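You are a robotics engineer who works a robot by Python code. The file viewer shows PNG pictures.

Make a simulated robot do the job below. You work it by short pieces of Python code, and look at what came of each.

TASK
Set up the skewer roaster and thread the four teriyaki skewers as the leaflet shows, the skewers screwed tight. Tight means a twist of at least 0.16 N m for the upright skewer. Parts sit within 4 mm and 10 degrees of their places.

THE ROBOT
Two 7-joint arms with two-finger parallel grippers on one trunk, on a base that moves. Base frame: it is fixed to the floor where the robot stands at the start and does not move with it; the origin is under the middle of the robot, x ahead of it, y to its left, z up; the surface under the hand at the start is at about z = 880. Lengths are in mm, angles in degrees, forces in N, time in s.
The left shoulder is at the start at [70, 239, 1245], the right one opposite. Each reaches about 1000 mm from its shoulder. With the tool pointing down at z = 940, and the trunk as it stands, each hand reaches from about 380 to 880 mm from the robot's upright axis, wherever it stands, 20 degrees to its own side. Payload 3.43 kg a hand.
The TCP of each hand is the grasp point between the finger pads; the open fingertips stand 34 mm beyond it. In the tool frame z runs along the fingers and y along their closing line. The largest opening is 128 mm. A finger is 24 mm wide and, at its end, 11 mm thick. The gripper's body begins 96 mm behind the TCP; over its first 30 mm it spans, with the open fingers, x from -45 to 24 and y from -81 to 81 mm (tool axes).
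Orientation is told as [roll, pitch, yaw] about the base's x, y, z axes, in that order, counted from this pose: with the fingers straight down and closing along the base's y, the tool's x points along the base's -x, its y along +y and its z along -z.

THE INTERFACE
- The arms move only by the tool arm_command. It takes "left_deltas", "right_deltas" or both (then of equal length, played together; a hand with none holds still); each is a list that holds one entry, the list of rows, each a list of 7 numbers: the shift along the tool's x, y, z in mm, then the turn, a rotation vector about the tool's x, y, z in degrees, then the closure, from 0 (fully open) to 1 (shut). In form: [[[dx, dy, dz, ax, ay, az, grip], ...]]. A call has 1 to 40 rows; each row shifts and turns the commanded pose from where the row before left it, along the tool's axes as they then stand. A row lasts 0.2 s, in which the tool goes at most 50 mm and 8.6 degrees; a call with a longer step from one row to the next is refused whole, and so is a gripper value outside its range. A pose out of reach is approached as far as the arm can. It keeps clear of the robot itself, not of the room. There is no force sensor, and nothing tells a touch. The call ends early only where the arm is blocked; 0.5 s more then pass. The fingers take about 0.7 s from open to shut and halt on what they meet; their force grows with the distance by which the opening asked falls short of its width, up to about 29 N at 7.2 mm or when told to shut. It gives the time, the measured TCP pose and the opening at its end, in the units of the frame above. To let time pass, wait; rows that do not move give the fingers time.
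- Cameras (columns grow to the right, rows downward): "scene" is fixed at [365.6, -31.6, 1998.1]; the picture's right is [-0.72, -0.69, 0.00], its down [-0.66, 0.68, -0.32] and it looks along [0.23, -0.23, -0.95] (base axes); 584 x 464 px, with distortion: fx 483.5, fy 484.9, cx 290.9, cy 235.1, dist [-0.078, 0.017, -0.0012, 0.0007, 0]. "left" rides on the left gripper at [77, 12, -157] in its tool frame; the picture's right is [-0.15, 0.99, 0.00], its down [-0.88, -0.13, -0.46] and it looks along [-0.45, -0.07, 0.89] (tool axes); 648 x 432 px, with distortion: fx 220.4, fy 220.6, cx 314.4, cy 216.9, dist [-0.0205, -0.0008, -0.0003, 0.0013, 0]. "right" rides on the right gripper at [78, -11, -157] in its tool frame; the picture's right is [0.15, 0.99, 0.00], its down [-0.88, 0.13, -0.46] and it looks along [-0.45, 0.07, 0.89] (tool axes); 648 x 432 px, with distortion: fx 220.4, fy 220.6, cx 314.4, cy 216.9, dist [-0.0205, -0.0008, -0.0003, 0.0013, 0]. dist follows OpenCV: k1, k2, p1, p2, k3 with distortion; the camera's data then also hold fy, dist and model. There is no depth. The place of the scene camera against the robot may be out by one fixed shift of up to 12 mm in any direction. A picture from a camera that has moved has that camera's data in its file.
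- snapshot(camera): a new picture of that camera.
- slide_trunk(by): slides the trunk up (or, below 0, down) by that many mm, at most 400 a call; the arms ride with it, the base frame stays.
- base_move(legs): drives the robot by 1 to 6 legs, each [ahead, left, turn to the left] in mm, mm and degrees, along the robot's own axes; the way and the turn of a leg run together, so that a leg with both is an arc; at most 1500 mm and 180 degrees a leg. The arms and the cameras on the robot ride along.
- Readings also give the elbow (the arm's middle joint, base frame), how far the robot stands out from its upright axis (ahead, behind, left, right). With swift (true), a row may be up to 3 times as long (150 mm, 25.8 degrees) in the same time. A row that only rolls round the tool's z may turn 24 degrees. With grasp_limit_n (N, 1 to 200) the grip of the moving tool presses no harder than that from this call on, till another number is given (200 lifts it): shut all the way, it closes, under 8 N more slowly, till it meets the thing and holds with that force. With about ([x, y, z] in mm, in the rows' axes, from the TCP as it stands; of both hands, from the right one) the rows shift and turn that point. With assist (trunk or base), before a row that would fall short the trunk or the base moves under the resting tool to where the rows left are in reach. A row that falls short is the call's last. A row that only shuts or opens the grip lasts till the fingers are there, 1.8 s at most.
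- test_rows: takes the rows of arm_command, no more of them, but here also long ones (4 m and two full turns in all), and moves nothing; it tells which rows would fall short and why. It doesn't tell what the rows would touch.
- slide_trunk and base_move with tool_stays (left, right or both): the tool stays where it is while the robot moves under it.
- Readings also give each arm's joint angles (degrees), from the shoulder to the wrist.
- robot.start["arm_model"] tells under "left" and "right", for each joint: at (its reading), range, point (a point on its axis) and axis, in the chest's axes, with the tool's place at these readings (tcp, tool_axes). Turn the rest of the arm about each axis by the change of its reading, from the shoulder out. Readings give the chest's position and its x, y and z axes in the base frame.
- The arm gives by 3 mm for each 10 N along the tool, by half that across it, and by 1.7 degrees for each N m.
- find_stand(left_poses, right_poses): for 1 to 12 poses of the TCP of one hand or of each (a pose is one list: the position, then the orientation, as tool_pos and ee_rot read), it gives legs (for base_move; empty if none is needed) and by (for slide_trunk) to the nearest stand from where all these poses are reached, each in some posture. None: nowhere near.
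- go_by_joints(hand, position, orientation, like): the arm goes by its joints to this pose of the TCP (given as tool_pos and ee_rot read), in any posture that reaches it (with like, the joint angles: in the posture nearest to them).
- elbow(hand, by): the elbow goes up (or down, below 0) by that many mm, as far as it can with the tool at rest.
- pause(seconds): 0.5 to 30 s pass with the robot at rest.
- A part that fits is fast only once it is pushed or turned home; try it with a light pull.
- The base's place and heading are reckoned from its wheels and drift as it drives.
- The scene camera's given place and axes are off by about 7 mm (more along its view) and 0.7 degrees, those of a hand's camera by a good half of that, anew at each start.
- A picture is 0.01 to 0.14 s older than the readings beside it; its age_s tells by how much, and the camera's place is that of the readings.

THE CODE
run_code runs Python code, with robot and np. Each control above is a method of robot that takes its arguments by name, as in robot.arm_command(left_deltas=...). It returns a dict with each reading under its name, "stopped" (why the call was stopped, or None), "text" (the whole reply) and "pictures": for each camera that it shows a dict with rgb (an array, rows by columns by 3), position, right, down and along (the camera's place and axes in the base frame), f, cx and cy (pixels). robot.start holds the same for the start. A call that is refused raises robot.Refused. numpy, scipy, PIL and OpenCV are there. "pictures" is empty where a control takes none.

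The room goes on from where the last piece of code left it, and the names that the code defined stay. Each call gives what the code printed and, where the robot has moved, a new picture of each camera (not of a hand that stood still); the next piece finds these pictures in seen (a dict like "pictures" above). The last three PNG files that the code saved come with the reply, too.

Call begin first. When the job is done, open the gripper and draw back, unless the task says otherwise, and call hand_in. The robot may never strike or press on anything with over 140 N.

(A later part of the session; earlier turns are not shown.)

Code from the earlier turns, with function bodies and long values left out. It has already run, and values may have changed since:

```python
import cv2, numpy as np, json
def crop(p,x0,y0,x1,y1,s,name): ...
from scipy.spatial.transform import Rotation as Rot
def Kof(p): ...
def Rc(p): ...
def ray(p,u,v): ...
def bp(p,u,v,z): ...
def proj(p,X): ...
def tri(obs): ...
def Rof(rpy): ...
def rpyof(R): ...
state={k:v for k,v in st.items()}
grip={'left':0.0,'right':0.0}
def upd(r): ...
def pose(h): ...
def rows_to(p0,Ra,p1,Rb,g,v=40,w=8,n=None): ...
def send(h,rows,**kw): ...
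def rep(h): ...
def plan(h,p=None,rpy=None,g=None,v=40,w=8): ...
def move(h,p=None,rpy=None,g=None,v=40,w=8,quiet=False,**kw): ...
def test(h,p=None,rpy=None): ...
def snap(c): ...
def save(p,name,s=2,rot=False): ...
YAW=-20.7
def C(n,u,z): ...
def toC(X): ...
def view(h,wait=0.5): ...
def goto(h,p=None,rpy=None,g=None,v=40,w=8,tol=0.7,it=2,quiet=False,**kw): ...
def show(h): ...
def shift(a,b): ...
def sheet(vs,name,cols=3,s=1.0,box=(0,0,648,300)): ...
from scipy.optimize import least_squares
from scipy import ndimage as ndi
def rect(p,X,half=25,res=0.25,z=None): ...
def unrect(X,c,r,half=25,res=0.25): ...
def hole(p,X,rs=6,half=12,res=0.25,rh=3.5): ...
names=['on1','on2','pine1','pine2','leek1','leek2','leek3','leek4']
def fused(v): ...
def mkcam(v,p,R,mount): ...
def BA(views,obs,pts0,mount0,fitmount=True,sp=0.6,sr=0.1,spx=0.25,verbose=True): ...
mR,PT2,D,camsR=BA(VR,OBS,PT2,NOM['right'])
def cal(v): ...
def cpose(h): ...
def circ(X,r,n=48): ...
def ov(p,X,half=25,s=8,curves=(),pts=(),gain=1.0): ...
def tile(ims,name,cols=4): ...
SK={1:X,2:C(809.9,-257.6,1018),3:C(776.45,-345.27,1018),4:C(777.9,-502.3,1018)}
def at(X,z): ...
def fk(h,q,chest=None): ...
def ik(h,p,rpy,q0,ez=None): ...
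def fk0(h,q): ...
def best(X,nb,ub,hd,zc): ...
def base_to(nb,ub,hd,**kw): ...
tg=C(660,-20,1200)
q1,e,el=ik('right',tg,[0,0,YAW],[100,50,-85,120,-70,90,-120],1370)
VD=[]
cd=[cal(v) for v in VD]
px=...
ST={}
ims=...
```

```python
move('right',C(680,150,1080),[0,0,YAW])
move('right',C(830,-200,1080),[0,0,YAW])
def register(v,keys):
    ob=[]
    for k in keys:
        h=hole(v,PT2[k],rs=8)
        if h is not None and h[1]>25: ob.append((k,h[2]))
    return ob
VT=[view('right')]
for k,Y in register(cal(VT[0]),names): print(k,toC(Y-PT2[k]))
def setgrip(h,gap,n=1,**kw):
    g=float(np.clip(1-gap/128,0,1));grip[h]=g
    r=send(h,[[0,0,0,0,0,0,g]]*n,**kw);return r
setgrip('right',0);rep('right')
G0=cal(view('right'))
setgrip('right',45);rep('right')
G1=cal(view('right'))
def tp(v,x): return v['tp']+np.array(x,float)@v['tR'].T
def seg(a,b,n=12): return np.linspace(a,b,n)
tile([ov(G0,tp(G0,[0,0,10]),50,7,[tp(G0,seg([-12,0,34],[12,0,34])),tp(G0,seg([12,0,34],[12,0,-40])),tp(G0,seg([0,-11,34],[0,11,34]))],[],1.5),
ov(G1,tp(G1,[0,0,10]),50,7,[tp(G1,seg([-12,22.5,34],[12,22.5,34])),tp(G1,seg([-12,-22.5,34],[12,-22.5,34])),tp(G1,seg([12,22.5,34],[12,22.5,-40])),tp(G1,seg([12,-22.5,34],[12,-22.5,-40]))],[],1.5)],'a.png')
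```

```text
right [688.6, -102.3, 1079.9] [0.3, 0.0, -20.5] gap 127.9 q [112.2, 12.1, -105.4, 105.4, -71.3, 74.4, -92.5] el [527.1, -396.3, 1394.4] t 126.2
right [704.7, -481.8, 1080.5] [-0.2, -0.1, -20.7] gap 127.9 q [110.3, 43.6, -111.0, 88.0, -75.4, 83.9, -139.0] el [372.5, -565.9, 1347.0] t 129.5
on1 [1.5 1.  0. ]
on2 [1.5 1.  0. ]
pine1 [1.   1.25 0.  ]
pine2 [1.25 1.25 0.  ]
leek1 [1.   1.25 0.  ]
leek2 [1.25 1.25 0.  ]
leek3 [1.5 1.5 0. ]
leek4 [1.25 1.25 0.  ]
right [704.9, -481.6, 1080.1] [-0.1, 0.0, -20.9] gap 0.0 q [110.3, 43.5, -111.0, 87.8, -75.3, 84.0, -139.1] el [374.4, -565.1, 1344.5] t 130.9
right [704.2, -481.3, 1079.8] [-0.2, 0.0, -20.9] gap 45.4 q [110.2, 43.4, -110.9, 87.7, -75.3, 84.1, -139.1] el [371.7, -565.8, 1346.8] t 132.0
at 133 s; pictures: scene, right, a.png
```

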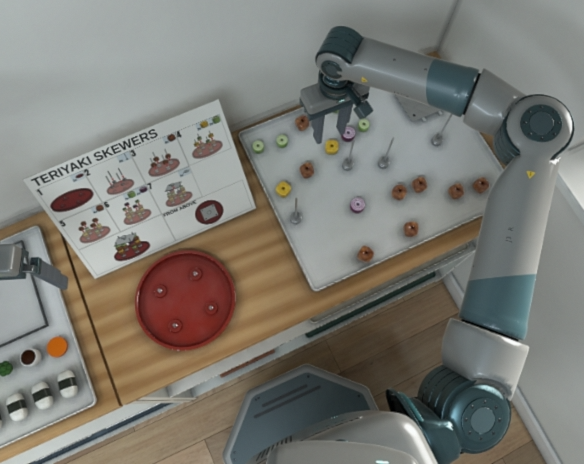

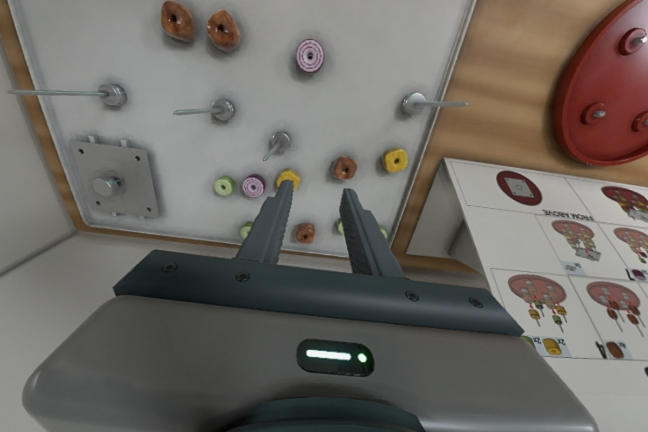

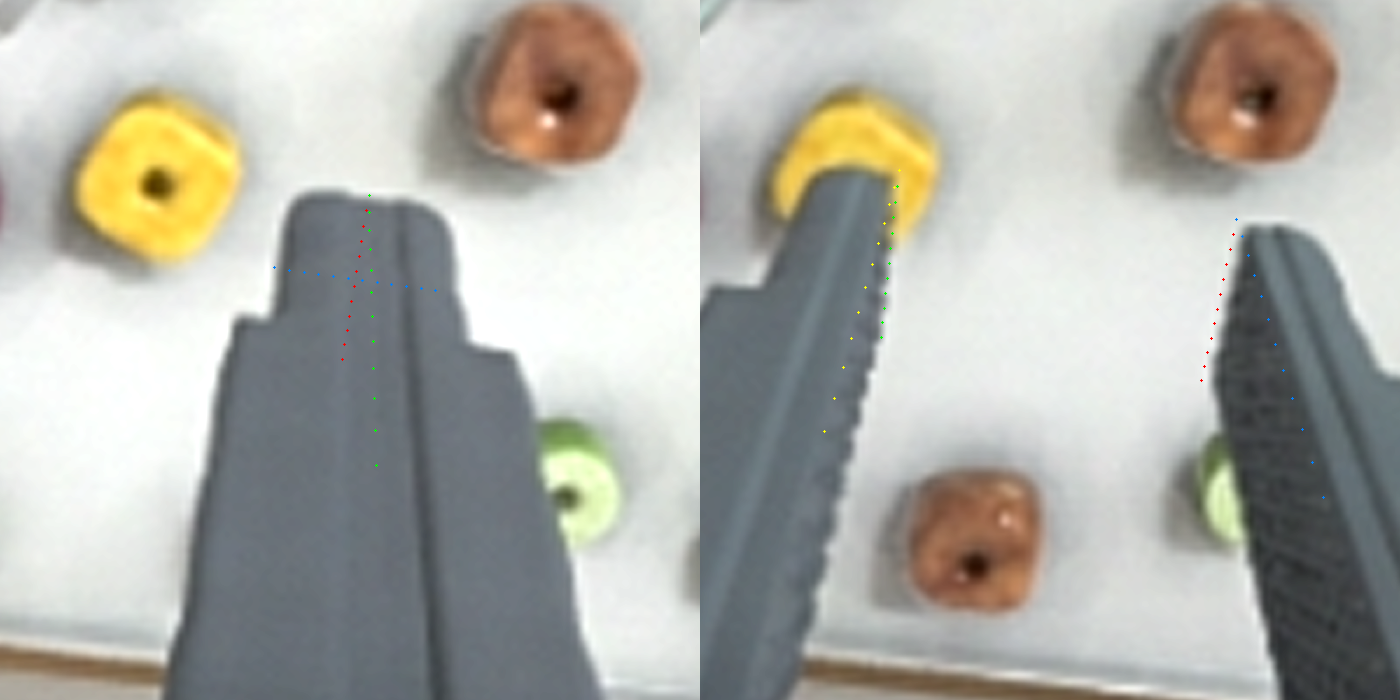

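```python
sh=C(1.3,1.2,0)
for k in PT2: PT2[k]=PT2[k]+sh
for k in SK: SK[k]=at(SK[k]+sh,1019)
def samp(img,uv):
    return ndi.map_coordinates(img,[uv[:,1],uv[:,0]],order=1,mode='nearest')
def redness(p):
    f=p['rgb'].astype(np.float32);return f[...,1]
def edgepts(p,X,r,img,sign,w=4,n=72,thr=6,valid=None):
    out=[];t=np.arange(-w,w+1e-6,0.2)
    for a in np.linspace(0,2*np.pi,n,endpoint=False):
        d=np.array([np.cos(a),np.sin(a),0]);P=np.array(X)+np.outer(r+t,d);uv=proj(p,P)
        if uv.min()<2 or uv[:,0].max()>645 or uv[:,1].max()>300: continue
        if valid is not None and not valid(uv): continue
        s=samp(img,uv);g=ndi.gaussian_filter1d(s,2.5,order=1)/0.2*(sign if sign else 1)
        if not sign: g=np.abs(g)
        i=g.argmax()
        if g[i]<thr or i in(0,len(t)-1): continue
        dd=0.5*(g[i-1]-g[i+1])/(g[i-1]-2*g[i]+g[i+1]);out.append(uv[i]+dd*(uv[i+1]-uv[i-1])/2)
    return np.array(out).reshape(-1,2)
def bps(p,uv,z):
    n=cv2.undistortPoints(uv.reshape(-1,1,2).astype(float),Kof(p),np.array(p['dist'],float))[:,0]
    d=np.c_[n,np.ones(len(n))]@Rc(p).T;return p['position']+d*((z-p['position'][2])/d[:,2])[:,None]
def rimpts(p,X,r,w=4):
    f=p['rgb'].astype(np.float32)
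    def valid(uv):
        a=[samp(f[...,i],uv[[0,-1]]) for i in range(3)]
        return a[0][0]>1.7*a[1][0] and a[0][1]>1.25*a[2][1] and a[0][1]<1.7*a[1][1]
    return edgepts(p,X,r,f[...,1],+1,w,120,4,valid)
DC=np.mean(list(ST.values()),0);DC[2]=900
RP=[rimpts(v,DC,112,7) for v in cd];print([len(x) for x in RP])
def res(x): return np.concatenate([np.linalg.norm(bps(v,uv,x[2])[:,:2]-x[:2],axis=1)-x[3] for v,uv in zip(cd,RP)])
s=least_squares(res,[*DC,112],loss='soft_l1',f_scale=0.5);print(toC(s.x[:3]),s.x[3],toC(DC),np.std(s.fun))
DC=s.x[:3].copy();DR=s.x[3]
def fitrim(v,X=None,w=4,fitz=True):
    X=DC if X is None else X
    uv=rimpts(v,X,DR,w)
    s=least_squares(lambda x:np.r_[np.linalg.norm(bps(v,uv,x[2])[:,:2]-x[:2],axis=1)-DR,(x[2]-DC[2])*(0.3 if fitz else 100)],X,loss='soft_l1',f_scale=0.3)
    return s.x,len(uv),np.median(np.abs(s.fun))
for v in cd:
    X,n,e=fitrim(v);print(toC(X-DC),n,round(e,2))
```

```text
[111, 107, 105, 107, 110, 87, 98]
[650.33 236.83 906.18] 109.40899071810904 [653.55 236.74 900.  ] 3.1463181989678835
[ 0.17 -4.6   8.98] 61 0.14
[ 0.46 -0.78  4.61] 76 0.16
[3.02 3.05 4.72] 60 0.15
[5.62 0.28 4.32] 35 0.14
[ 2.13 -1.59  0.01] 36 0.35
[-1.84 -1.48  3.19] 86 0.19
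[-0.31 -3.89  3.54] 73 0.16
at 133 s; pictures: none, as the robot has not moved
```

```python
def rimpts(p,X,r,w=4):
    f=p['rgb'].astype(np.float32)
    def valid(uv):
        a=[samp(f[...,i],uv[[0,-1]]) for i in range(3)]
        return a[0][0]>1.6*a[1][0] and a[0][1]>1.25*a[2][1] and a[0][1]<1.6*a[1][1]
    return edgepts(p,X,r,f[...,1]-f[...,2],+1,w,120,3,valid)
DC=np.mean(list(ST.values()),0);DC[2]=903;DR=114
for w in (7,3):
    RP=[rimpts(v,DC,DR,w) for v in cd];print([len(x) for x in RP])
    s=least_squares(res,[*DC,DR],loss='soft_l1',f_scale=0.5);print(toC(s.x[:3]),s.x[3],np.std(s.fun))
    DC=s.x[:3].copy();DR=s.x[3]
for v in cd:
    X,n,e=fitrim(v,w=3);print(toC(X-DC),n,round(e,2))
tile([ov(cd[i],DC,130,3,[circ(DC,DR,100),circ(DC,DR-7,100)],[],1.3) for i in (1,5)],'a.png')
```

```text
[98, 101, 96, 89, 85, 71, 91]
[653.6  236.67 900.81] 114.75018948538558 0.5066130431658314
[98, 99, 95, 92, 86, 71, 98]
[653.58 236.67 900.75] 114.75367581126251 0.5035421678676966
[-0.46 -0.69  0.75] 98 0.26
[ 0.06 -0.21  0.  ] 99 0.14
[ 0.47 -0.13 -0.35] 95 0.19
[-0.21 -0.05 -0.46] 92 0.17
[ 0.32 -0.05  0.04] 86 0.27
[0.26 0.82 0.23] 71 0.18
[-0.06  0.03 -0.06] 98 0.15
at 133 s; pictures: a.png
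```

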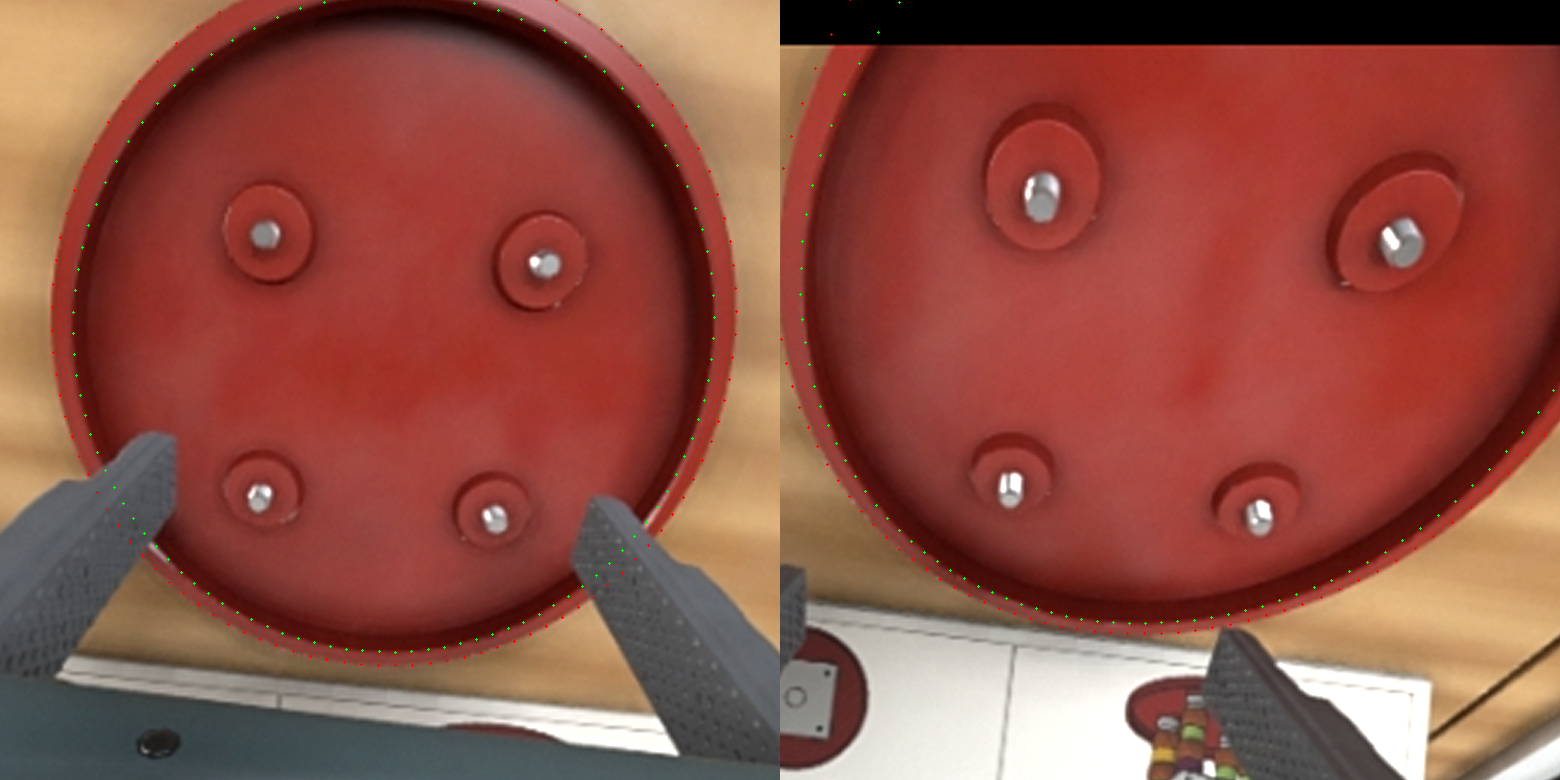

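```python
def look(h='right',wait=0.5): return cal(view(h,wait))
def rel(h,d=(0,0,0),dyaw=0,v=30,w=8,n=None,g=None,Rcur=None,**kw):
    """world-frame shift and turn about vertical, relative to the commanded pose"""
    Ra=pose(h)[1] if Rcur is None else Rcur
    Rb=Rot.from_euler('z',dyaw,degrees=True).as_matrix()@Ra
    if g is not None: grip[h]=g
    return send(h,rows_to(np.zeros(3),Ra,np.array(d,float),Rb,grip[h],v,w,n),**kw)
def fine(h,p,rpy,tol=0.6,it=3,v=40,w=8):
    Rb=Rof(rpy)
    for i in range(it+1):
        c_=look(h,0.5);e=np.array(p)-c_['tp'];ea=np.degrees(Rot.from_matrix(c_['tR'].T@Rb).magnitude())
        if (np.linalg.norm(e)<tol and ea<0.3) or i==it: break
        r=send(h,rows_to(c_['tp'],c_['tR'],np.array(p,float),Rb,grip[h],v,w))
        if r['stopped']: break
    print('fine err',e,round(ea,2),'its',i)
    return c_
def intool(v,X): return (np.array(X)-v['tp'])@v['tR']
setgrip('right',36)
move('right',at(SK[1],1075),[0,0,YAW])
v=fine('right',at(SK[1],1075),[0,0,YAW],tol=1.2)
rel('right',[0,0,-120]);
v=fine('right',at(SK[1],952),[0,0,YAW],tol=0.8)
def skov(v,X,zf=899.5):
    return [ov(v,at(X,zf),25,9,[circ(at(X,zf),14),circ(at(X,zf-15),14)],[at(X,zf)],1.4),ov(v,at(X,zf+110),25,9,[seg(at(X,zf+60),at(X,zf+119),10),tp(v,seg([0,0,-80],[0,0,-20],10))],[at(X,zf+119.5)],1.4)]
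tile(skov(v,SK[1]),'a.png');print(intool(v,SK[1]))
```

```text
right [657.7, -329.9, 1075.3] [0.0, -0.2, -21.0] gap 36.2 q [112.3, 38.9, -109.9, 109.9, -75.8, 79.1, -113.2] el [396.0, -543.1, 1368.8] t 134.6
fine err [0.35 0.56 0.56] 0.08 its 2
fine err [0.64 0.03 0.05] 0.66 its 3
[ -0.23  -0.29 -67.05]
at 142 s; pictures: scene, right, a.png
```

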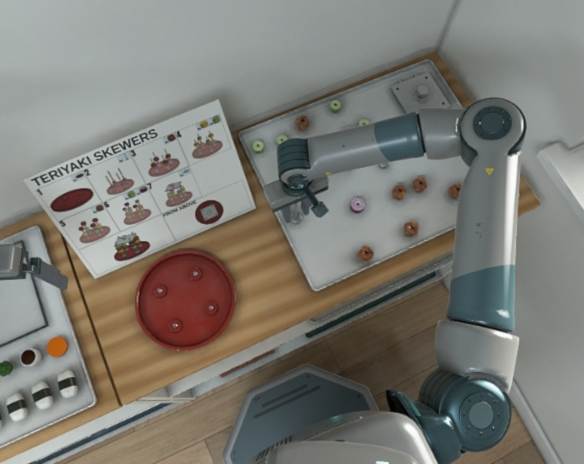

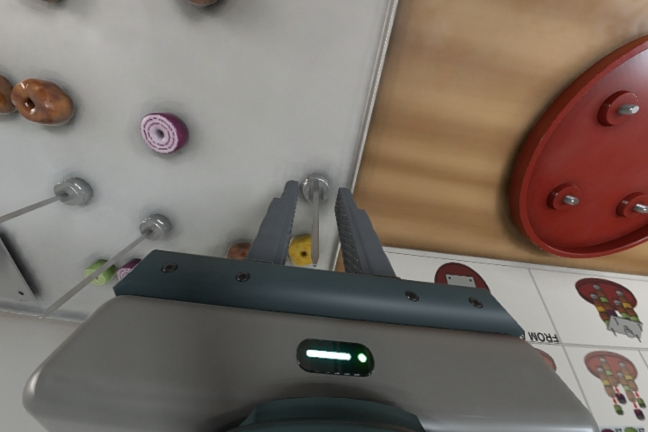

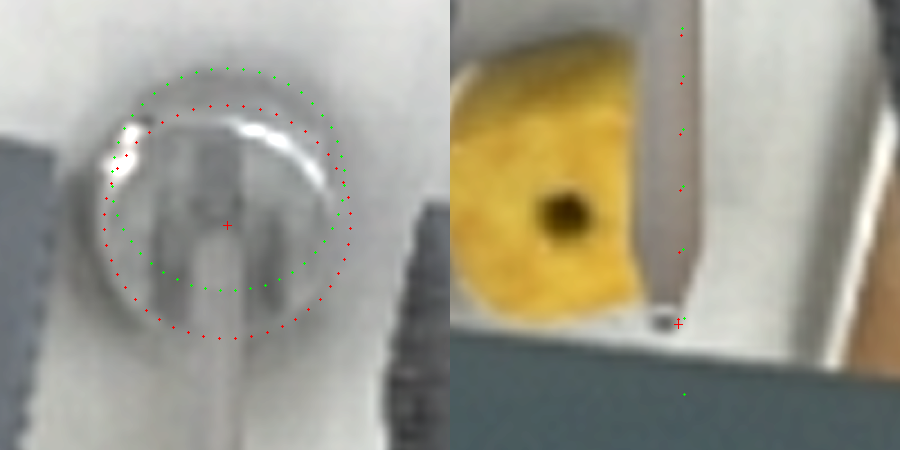

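```python
send('right',[[0,-1.0,0,0,0,0,grip['right']]])
setgrip('right',14);setgrip('right',0,grasp_limit_n=200);rep('right')
v0=look()
rel('right',[0,0,20],v=10);rel('right',[0,0,40],v=20)
v=look();rep('right')
def heldov(v,x,y,zf):
    cf=lambda z:tp(v,np.c_[circ([x,y,0],14)[:,:2],np.full(48,z)])
    return [ov(v,tp(v,[x,y,zf]),25,9,[cf(zf),cf(zf+15)],[],1.4),ov(v,tp(v,[x,y,zf-110]),25,9,[tp(v,seg([x,y,zf-119],[x,y,zf-60],10))],[tp(v,[x,y,zf-119.5])],1.4)]
tile(heldov(v0,0,0.5,52.5)+heldov(v,0,0.5,52.5),'a.png')
```

```text
right [656.4, -332.6, 953.0] [0.0, 0.2, -20.4] gap 4.6 q [102.1, 38.0, -115.5, 110.1, -87.0, 70.0, -110.9] el [421.0, -547.1, 1303.7] t 143.9
right [657.4, -331.4, 1012.2] [0.0, 0.2, -20.3] gap 4.6 q [107.4, 38.7, -113.4, 110.7, -81.4, 74.0, -112.4] el [408.3, -547.2, 1340.1] t 146.8
at 147 s; pictures: scene, right, a.png
```

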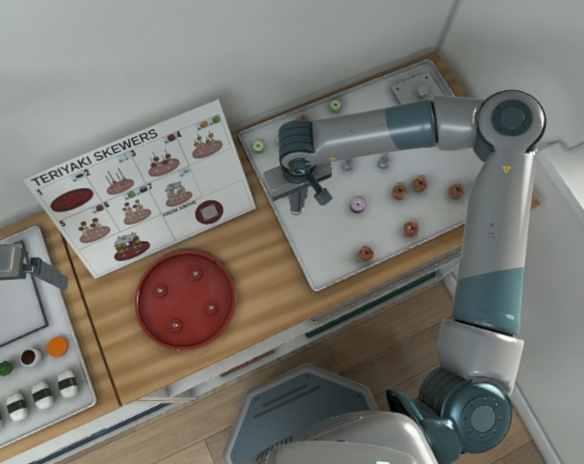

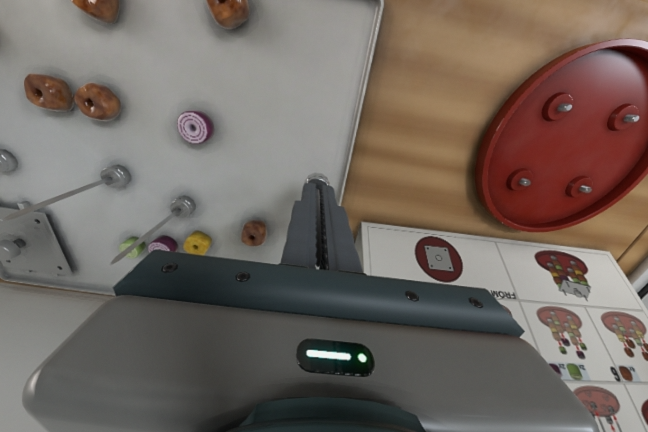

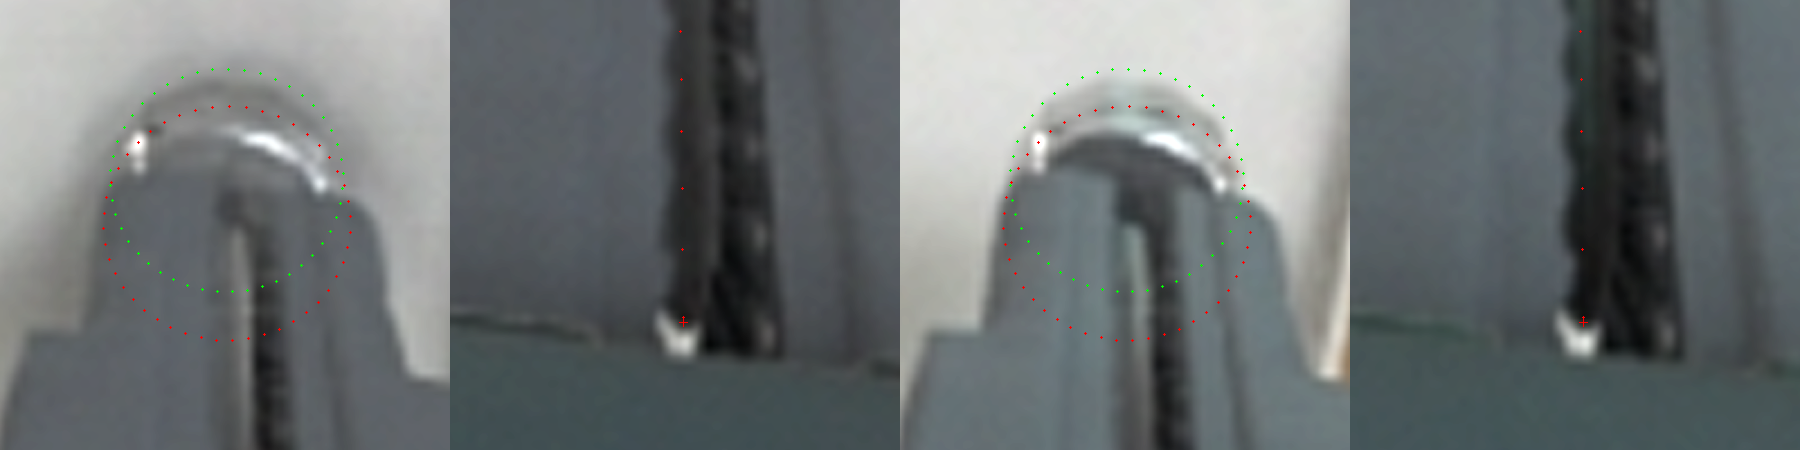

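```python
def locate(v,w=4):
    X,n,e=fitrim(v,DC,w);X,n,e=fitrim(v,X,2.5)
    return X-DC,n,e
def servo(target,off,yaw,dz,tol=0.35,it=5,verbose=True):
    """bring tool point off (tool frame) to target+dz (dish frame), tool upright"""
    Rb=Rof([0,0,yaw])
    for i in range(it+1):
        v=look();s,n,e=locate(v)
        cur=tp(v,off);err=np.array(target)+s+[0,0,dz]-cur
        ea=np.degrees(Rot.from_matrix(Rb@v['tR'].T).as_rotvec())
        if verbose: print(' servo',toC(err),'ang',ea,'shift',toC(s),n,round(e,2))
        if (np.linalg.norm(err[:2])<tol and abs(err[2])<1.0 and np.linalg.norm(ea[:2])<0.6) or i==it: break
        Rt=Rb if np.linalg.norm(ea[:2])>0.35 or abs(ea[2])>1.5 else v['tR']
        p1=cur+err-Rt@np.array(off,float)
        r=send('right',rows_to(v['tp'],v['tR'],p1,Rt,grip['right'],20,6))
        if r['stopped']: break
    return v,err
for k in ST: ST[k][2]=902
off=[-1.0,0.4,67.8]
move('right',at(ST['BL'],1010),[0,0,45],v=35)
v,err=servo(ST['BL'],off,45,6)
rep('right')
```

```text
right [749.9, 19.2, 1007.5] [-0.3, 0.2, 45.0] gap 4.6 q [100.4, -6.0, -102.5, 85.5, -78.8, 77.5, -156.5] el [593.3, -276.9, 1316.0] t 149.7
 servo [  0.3   -2.16 -31.67] ang [0.32 0.07 0.02] shift [ 0.11  0.23 -0.32] 63 0.19
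 servo [-0.43  1.57 -0.01] ang [0.21 0.07 0.12] shift [ 0.67 -0.26 -0.45] 63 0.15
 servo [-0.19  1.03 -0.61] ang [0.22 0.06 0.1 ] shift [-0.52  0.88 -0.56] 64 0.22
 servo [ 0.06 -0.03 -0.14] ang [0.18 0.06 0.1 ] shift [ 0.28 -0.24 -0.37] 63 0.17
right [751.6, 17.5, 975.4] [-0.2, 0.1, 44.9] gap 4.6 q [97.8, -6.1, -104.4, 85.5, -81.3, 75.7, -156.0] el [597.7, -274.2, 1293.7] t 153.8
at 154 s; pictures: scene, right
```

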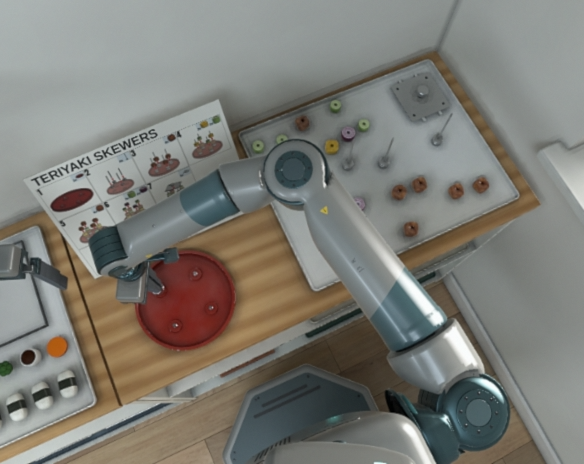

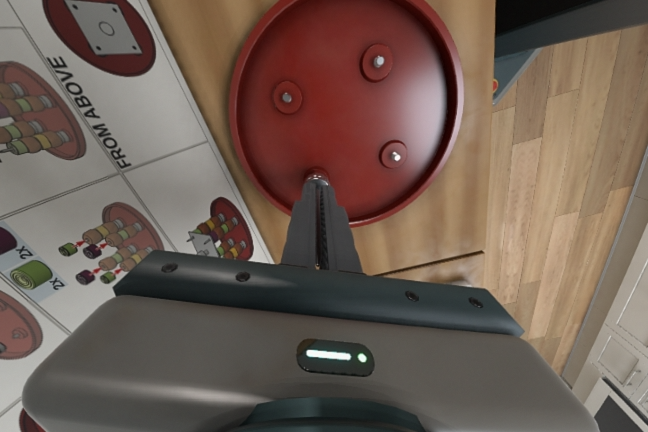

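```python
def meas(target,off):
    v=look();s,n,e=locate(v)
    d=tp(v,off)-(np.array(target)+s)
    return v,d,s
cmdz=6.0;ims=[]
for dz in (3,2,1.5,1.5,1.5,1.5):
    rel('right',[0,0,-dz]);cmdz-=dz
    v,d,s=meas(ST['BL'],off);print('cmd',cmdz,'foot-stud',toC(d),'shift',toC(s),rpyof(v['tR']))
    ims.append(ov(v,tp(v,off),22,7,[],[],1.5))
tile(ims,'a.png',6)
```

```text
cmd 3.0 foot-stud [-0.02  0.01  1.77] shift [ 0.59 -0.01  0.85] [-0.18  0.15 44.89]
cmd 1.0 foot-stud [-0.32  0.41  0.55] shift [-0.07 -0.21 -0.26] [-0.22  0.05 44.95]
cmd -0.5 foot-stud [-0.66  0.3  -0.35] shift [-0.38 -0.73  0.44] [-0.26 -0.02 44.91]
cmd -2.0 foot-stud [-0.    0.41 -2.85] shift [-0.41  0.46 -0.32] [-0.19  0.07 44.87]
cmd -3.5 foot-stud [ 0.3   0.23 -3.78] shift [ 0.2  -0.15  0.26] [-0.16  0.15 44.89]
cmd -5.0 foot-stud [ 0.43  0.3  -3.76] shift [-0.1  -0.26  0.21] [-0.11  0.21 44.78]
at 160 s; pictures: scene, right, a.png
```

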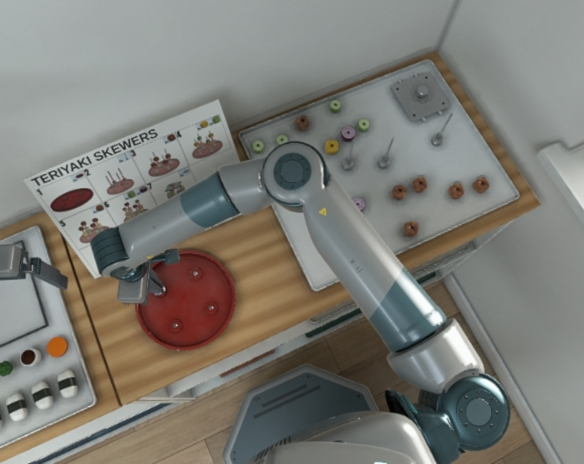

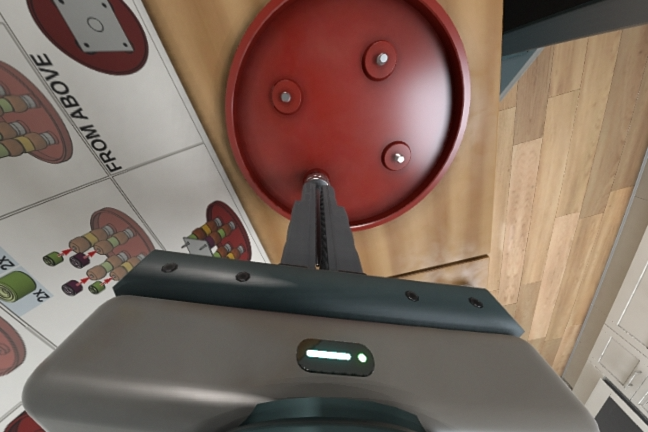

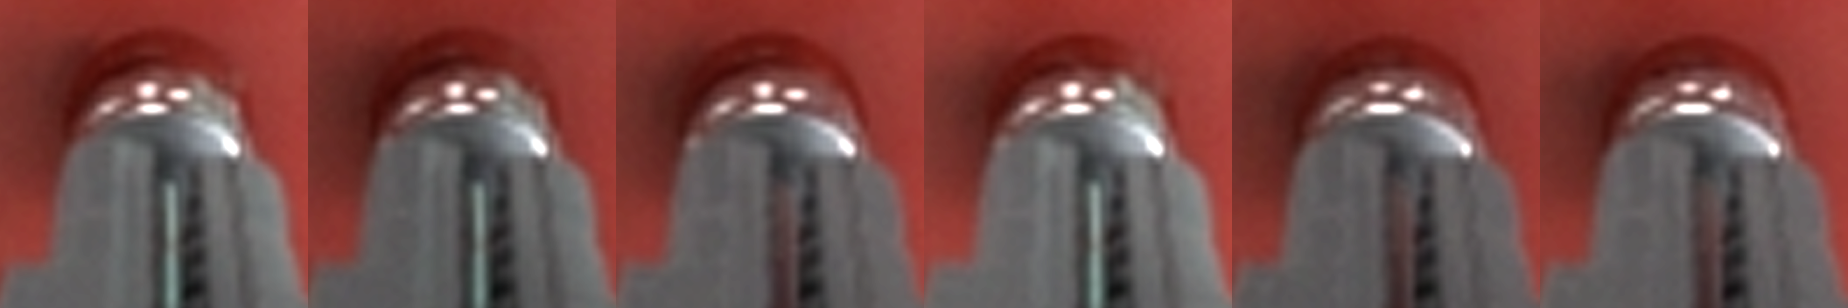

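```python
def turn(deg,dz=0.0,w=8,about=None,g=None):
    n=int(np.ceil(abs(deg)/w));g=grip['right'] if g is None else g
    kw={} if about is None else dict(about=[float(x) for x in about])
    return send('right',[[0,0,dz/n,0,0,deg/n,g]]*n,**kw)
ims=[];tot=0
for i in range(7):
    r=turn(40,0.2,about=[-0.7,0.3,0]);tot+=40
    v,d,s=meas(ST['BL'],off);print(tot,'foot-stud',toC(d),'shift',toC(s),rpyof(v['tR']),state['right_finger_gap'],state['right_joint angles'][6])
    ims.append(ov(v,tp(v,off),22,6,[],[],1.5))
    if r['stopped'] or np.linalg.norm(s[:2])>2.5: break
tile(ims,'a.png',7)
```

```text
40 foot-stud [ 0.33  0.21 -3.98] shift [-0.35 -0.03 -0.37] [-0.11  0.14  4.82] 4.6 -116.4
80 foot-stud [ 0.57  0.21 -4.16] shift [0.04 1.28 0.29] [ -0.03   0.03 -35.26] 4.6 -76.8
120 foot-stud [ 0.8   0.02 -4.39] shift [0.44 0.52 1.11] [  0.02  -0.03 -75.21] 4.6 -37.5
160 foot-stud [ 0.6  -0.25 -4.78] shift [0.81 1.03 0.86] [   0.05    0.04 -115.28] 4.6 1.4
200 foot-stud [ 0.41 -0.27 -4.57] shift [ 1.37  0.02 -0.3 ] [   0.12    0.06 -155.22] 4.6 39.6
240 foot-stud [ 0.26  0.11 -4.2 ] shift [ 0.47 -0.77 -0.25] [  0.07   0.08 164.8 ] 4.6 78.4
280 foot-stud [-0.2   0.26 -4.64] shift [ 0.34 -0.11  0.3 ] [ -0.02   0.19 124.83] 4.6 119.3
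at 175 s; pictures: scene, right, a.png
```

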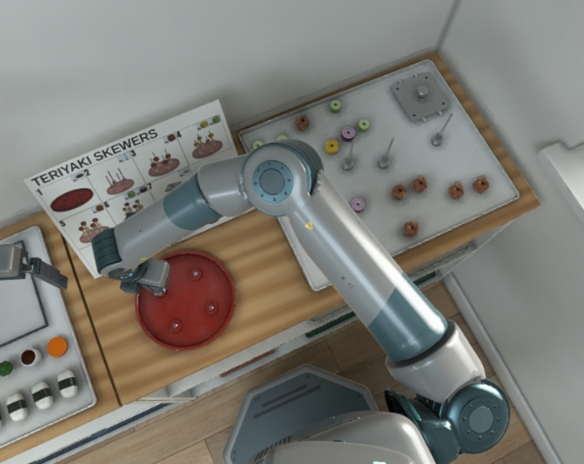

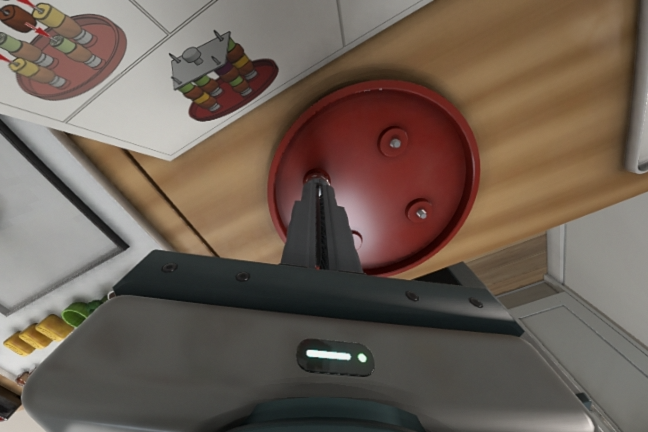

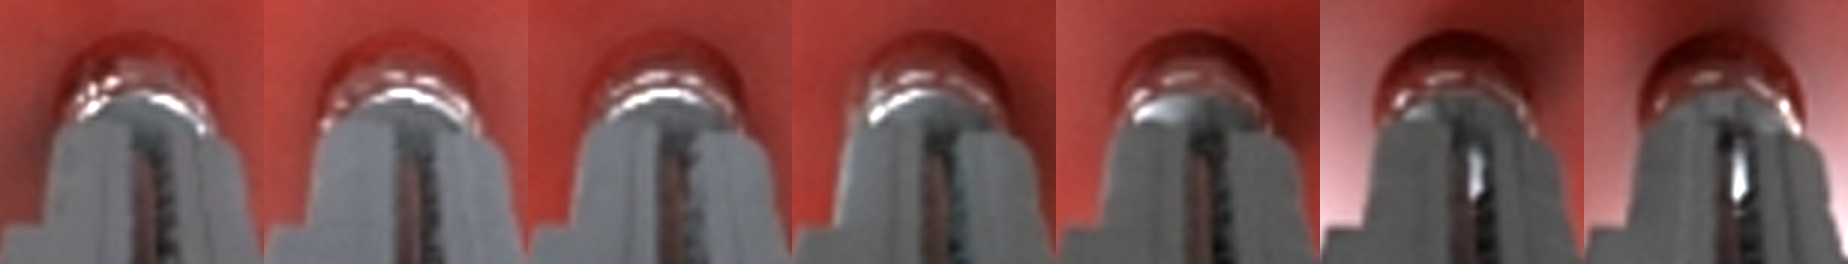

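```python
for dz in (2,2,1.5):
    rel('right',[0,0,dz]);v,d,s=meas(ST['BL'],off);print('foot-stud',toC(d),'shift',toC(s),rpyof(v['tR']),v['tp'])
rel('right',[0,0,-3.5]);v,d,s=meas(ST['BL'],off);print('foot-stud',toC(d),'shift',toC(s),rpyof(v['tR']),v['tp'])
```

```text
foot-stud [-0.14  0.24 -4.65] shift [ 0.21 -0.03  0.31] [ -0.02   0.13 124.83] [751.55  18.94 965.46]
foot-stud [-0.1   0.23 -4.58] shift [ 0.24 -0.05  0.25] [ -0.01   0.19 124.83] [751.58  18.95 965.47]
foot-stud [-0.13  0.22 -4.63] shift [-0.06  0.03  0.29] [ -0.02   0.13 124.86] [751.33  19.07 965.46]
foot-stud [-0.23  0.26 -4.57] shift [ 0.1  -0.11  0.23] [ -0.02   0.19 124.83] [751.3   19.02 965.47]
at 178 s; pictures: scene
```

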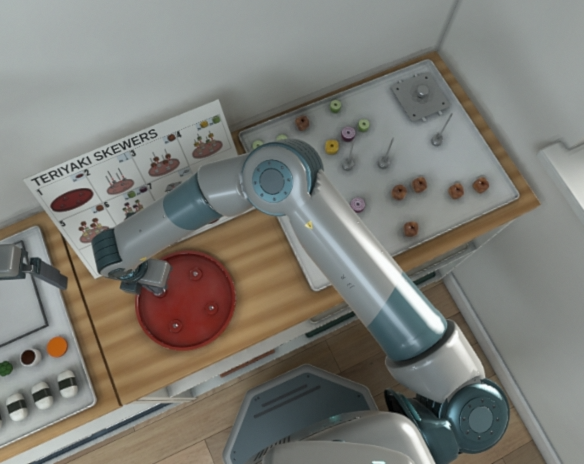

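```python
setgrip('right',44)
VV=[]
for i in range(4):
    v,d,s=meas(ST['BL'],off);v['s']=s;VV.append(v);print(toC(d),rpyof(v['tR']))
    if i<3: turn(-93,w=20)
ims=[]
for v in VV:
    X=ST['BL']+v['s']
    ims.append(ov(v,X,22,9,[circ(X+[0,0,10.4],14),circ(X+[0,0,-4.6],14),circ(X+[0,0,-8],14)],[],1.5))
for v in VV:
    X=ST['BL']+v['s']
    ims.append(ov(v,X+[0,0,120],22,9,[],[X+[0,0,130]],1.5))
tile(ims,'a.png');rep('right')
```

```text
[-0.97  0.25 -3.14] [  0.1    0.12 124.75]
[-0.44 -2.03 -3.69] [   0.27   -0.19 -142.3 ]
[ 1.86 -0.45 -3.53] [ -0.15  -0.45 -49.32]
[ 1.08  1.27 -3.15] [-0.44  0.27 43.67]
right [750.4, 21.2, 965.5] [-0.5, 0.2, 43.7] gap 43.4 q [94.7, -6.1, -101.7, 84.9, -84.6, 78.7, -154.5] el [599.9, -272.1, 1270.6] t 186.2
at 186 s; pictures: scene, right, a.png
```

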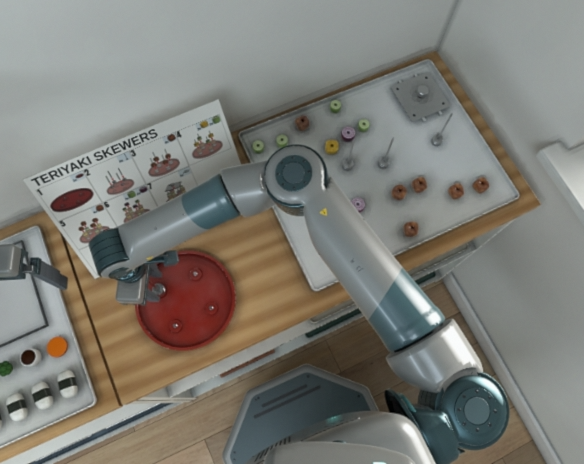

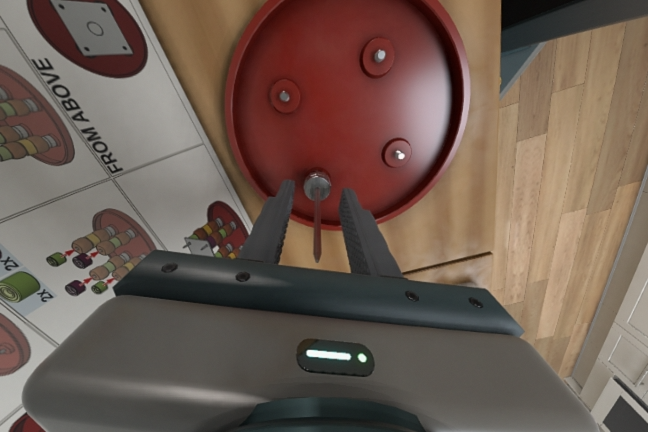

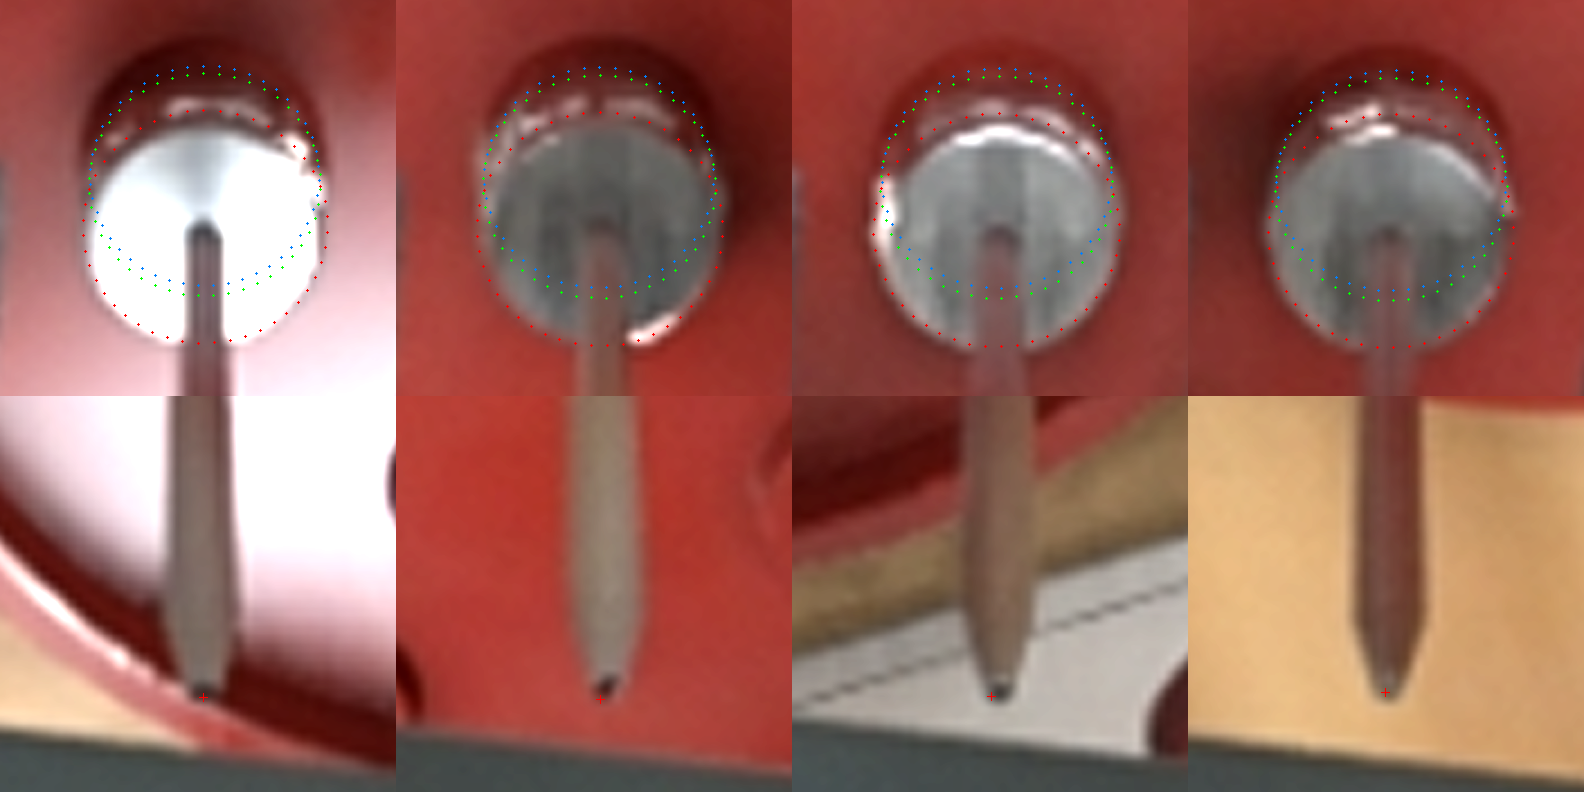

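```python
off0=[0,0.45,67.8]
def stroke(k,deg=300,step=50,dzr=-3.5,pitch=1.25,yaw0=48):
    v,err=servo(ST[k],off0,yaw0,dzr,tol=0.4,verbose=False);print('centred',toC(err))
    pre=v;pre['s']=locate(v)[0]
    setgrip('right',12);setgrip('right',0)
    v,d,s=meas(ST[k],off0);print(0,toC(d),'shift',toC(s),rpyof(v['tR']),state['right_finger_gap'])
    tot=0;ims=[ov(v,tp(v,off0),22,6,[],[],1.5)]
    while tot<deg:
        r=turn(step,pitch*step/360,w=10);tot+=step
        v,d,s=meas(ST[k],off0);print(tot,toC(d),'shift',toC(s),rpyof(v['tR']),state['right_finger_gap'],state['right_joint angles'][6])
        ims.append(ov(v,tp(v,off0),22,6,[],[],1.5))
        if r['stopped'] or np.linalg.norm(s[:2])>2.5: break
    return pre,ims,tot
pre,ims,tot=stroke('BL')
tile(ims,'a.png',7)
```

```text
centred [ 0.08 -0.35  0.72]
0 [-0.13 -0.52 -4.11] shift [-0.24  0.38  0.5 ] [ 0.13 -0.12 48.31] 4.8
50 [-0.35  0.15 -4.37] shift [-0.56  0.44  0.24] [ 0.   -0.02 -1.68] 4.8 -109.1
100 [-0.15  0.72 -4.41] shift [-0.02  0.91  0.31] [  0.03  -0.07 -52.  ] 4.8 -59.0
150 [ 0.55  0.67 -4.95] shift [-0.14  1.41  0.45] [   0.02   -0.14 -102.14] 4.8 -9.8
200 [ 1.27  0.57 -4.8 ] shift [-0.33 -0.75 -0.36] [  -0.     -0.12 -151.96] 4.8 39.0
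250 [ 1.17 -0.04 -4.37] shift [ 0.63  0.08 -0.37] [ -0.06  -0.1  157.96] 4.8 87.9
300 [ 0.52 -0.36 -5.01] shift [-0.37 -0.3  -0.18] [  0.01   0.05 107.9 ] 4.8 135.6
at 203 s; pictures: scene, right, a.png
```

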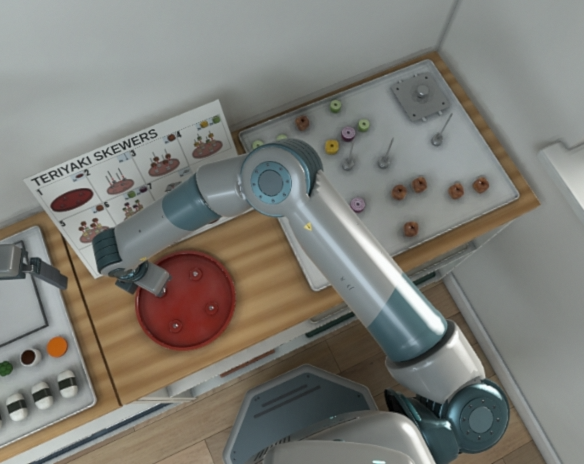

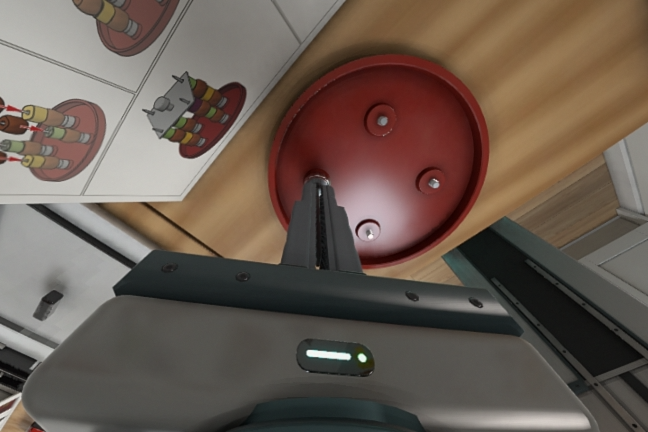

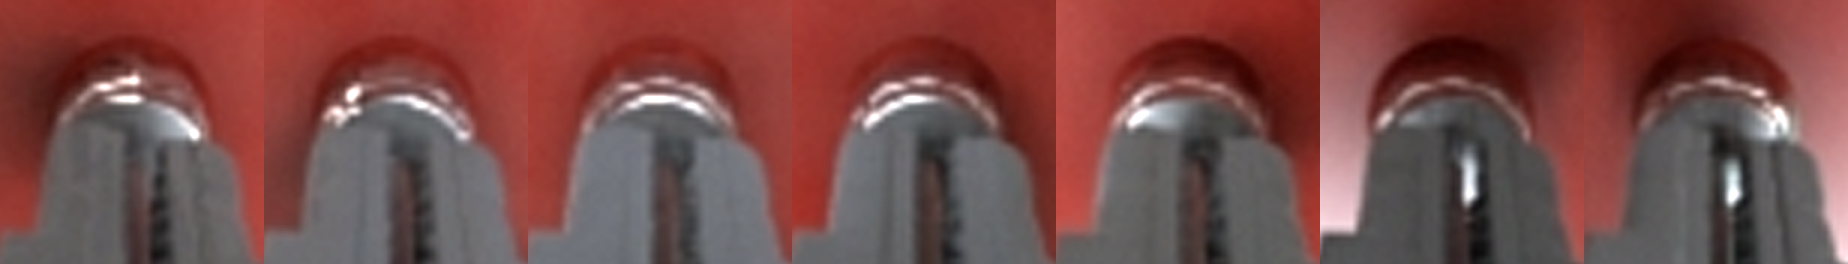

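```python
def sideview(v,X,h=12,w=8,res=0.08,gain=1.2):
    """rectify onto the vertical plane through X facing the camera; rows = height"""
    d=np.array(X)-v['position'];d[2]=0;d/=np.linalg.norm(d);r=np.array([d[1],-d[0],0])
    A,B=np.meshgrid(np.arange(-w,w,res),np.arange(-h,h,res));P=np.array(X)+A.reshape(-1,1)*r-B.reshape(-1,1)*np.array([0,0,1.])
    uv=proj(v,P).astype(np.float32)
    im=cv2.remap(v['rgb'],uv[:,0].reshape(A.shape),uv[:,1].reshape(A.shape),cv2.INTER_CUBIC)
    im=np.clip(im*gain,0,255).astype(np.uint8)
    for z in range(-int(h)+2,int(h),2):
        y=int((h-z)/res);im[y,:(30 if z==0 else 12)]=(0,255,0);im[y,-(30 if z==0 else 12):]=(0,255,0)
    im[:12,int(w/res)]=(0,255,0);im[-12:,int(w/res)]=(0,255,0)
    return im
setgrip('right',44)
VV2=[]
for i,a in enumerate((-17,-93,-93,-93)):
    turn(a,w=20)
    v,d,s=meas(ST['BL'],off0);v['s']=s;VV2.append(v);print(toC(d),rpyof(v['tR']))
tile([sideview(v,ST['BL']+v['s']+[0,0,128]) for v in VV+VV2],'a.png')
```

```text
[-0.24 -1.16 -3.72] [  0.04  -0.11 125.12]
[-0.61 -1.25 -3.46] [  -0.19   -0.25 -141.91]
[ 0.77 -0.86 -3.19] [ -0.24   0.24 -48.98]
[ 0.22 -0.51 -3.42] [ 0.35 -0.04 44.22]
at 212 s; pictures: scene, right, a.png
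```

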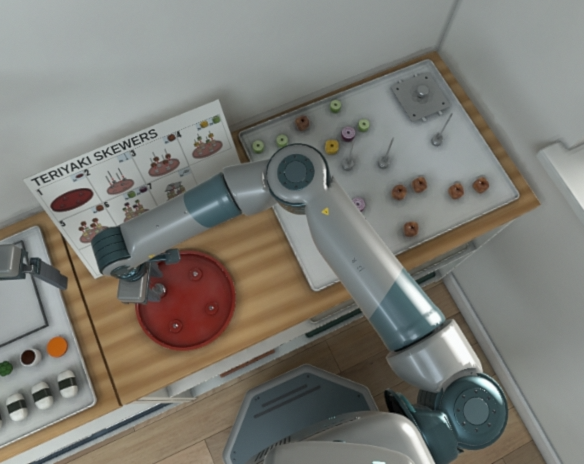

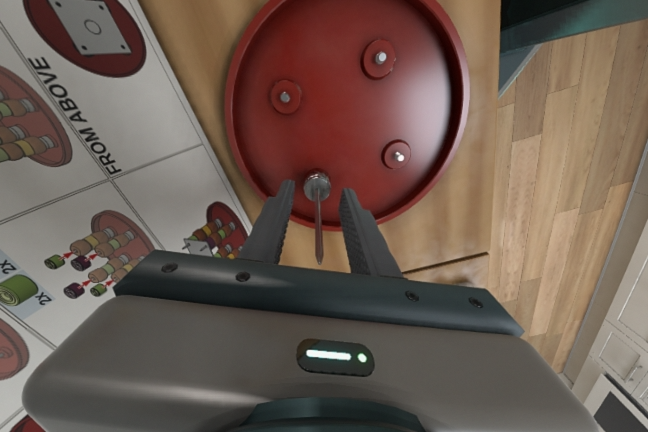

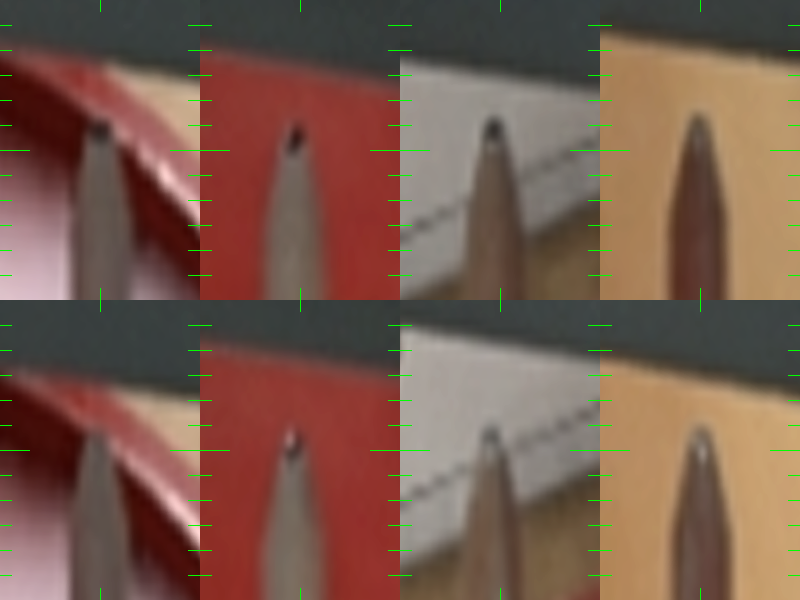

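```python
def unwind(k,tot,extra=0):
    setgrip('right',40)
    turn(-tot+extra,w=20)
    v,d,s=meas(ST[k],off0);v['s']=s;return v
TV=[VV[-1],VV2[-1]]
for j in range(2):
    pre,ims,tot=stroke('BL',300,60)
    if tot<300: break
    TV.append(unwind('BL',tot,4))
tile([sideview(v,ST['BL']+v['s']+[0,0,128]) for v in TV],'a.png',6)
```

```text
centred [-0.11  0.06  0.12]
0 [ 0.08 -0.29 -3.6 ] shift [-0.67  0.59 -0.24] [ 0.1   0.21 47.68] 4.3
60 [-0.22  0.34 -3.83] shift [-1.21  0.67 -0.12] [ -0.09   0.2  -11.91] 4.3 -99.3
120 [ 0.12  0.71 -3.97] shift [-0.04  0.9  -0.39] [  0.11   0.12 -71.92] 4.3 -39.7
180 [ 0.68  0.58 -4.21] shift [-0.09  0.61  0.07] [   0.08    0.22 -132.04] 4.3 19.8
240 [ 0.93  0.08 -4.39] shift [-0.35 -0.73  0.37] [  0.03   0.12 167.9 ] 4.3 78.2
300 [ 0.31 -0.16 -4.61] shift [-0.27 -0.32 -0.27] [  0.01   0.12 107.98] 4.3 134.6
centred [ 0.16 -0.07 -0.62]
0 [ 0.04  0.27 -2.88] shift [-0.17  0.71  0.17] [-0.09 -0.   48.3 ] 4.8
60 [ 0.26  0.42 -3.13] shift [-0.74  1.33 -0.23] [ -0.05  -0.   -11.64] 4.8 -99.4
120 [ 0.37  0.4  -3.51] shift [0.09 1.23 0.16] [  0.01   0.   -71.88] 4.8 -39.7
180 [ 0.53  0.   -3.5 ] shift [ 0.59  0.86 -0.08] [  -0.02    0.12 -132.24] 4.8 19.9
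240 [ 0.26  0.13 -3.69] shift [ 0.71 -0.42 -0.06] [  0.02   0.07 168.1 ] 4.8 77.9
300 [ 0.04  0.1  -3.88] shift [-0.17 -0.62  0.34] [ -0.     0.06 107.92] 4.8 135.0
at 254 s; pictures: scene, right, a.png
```

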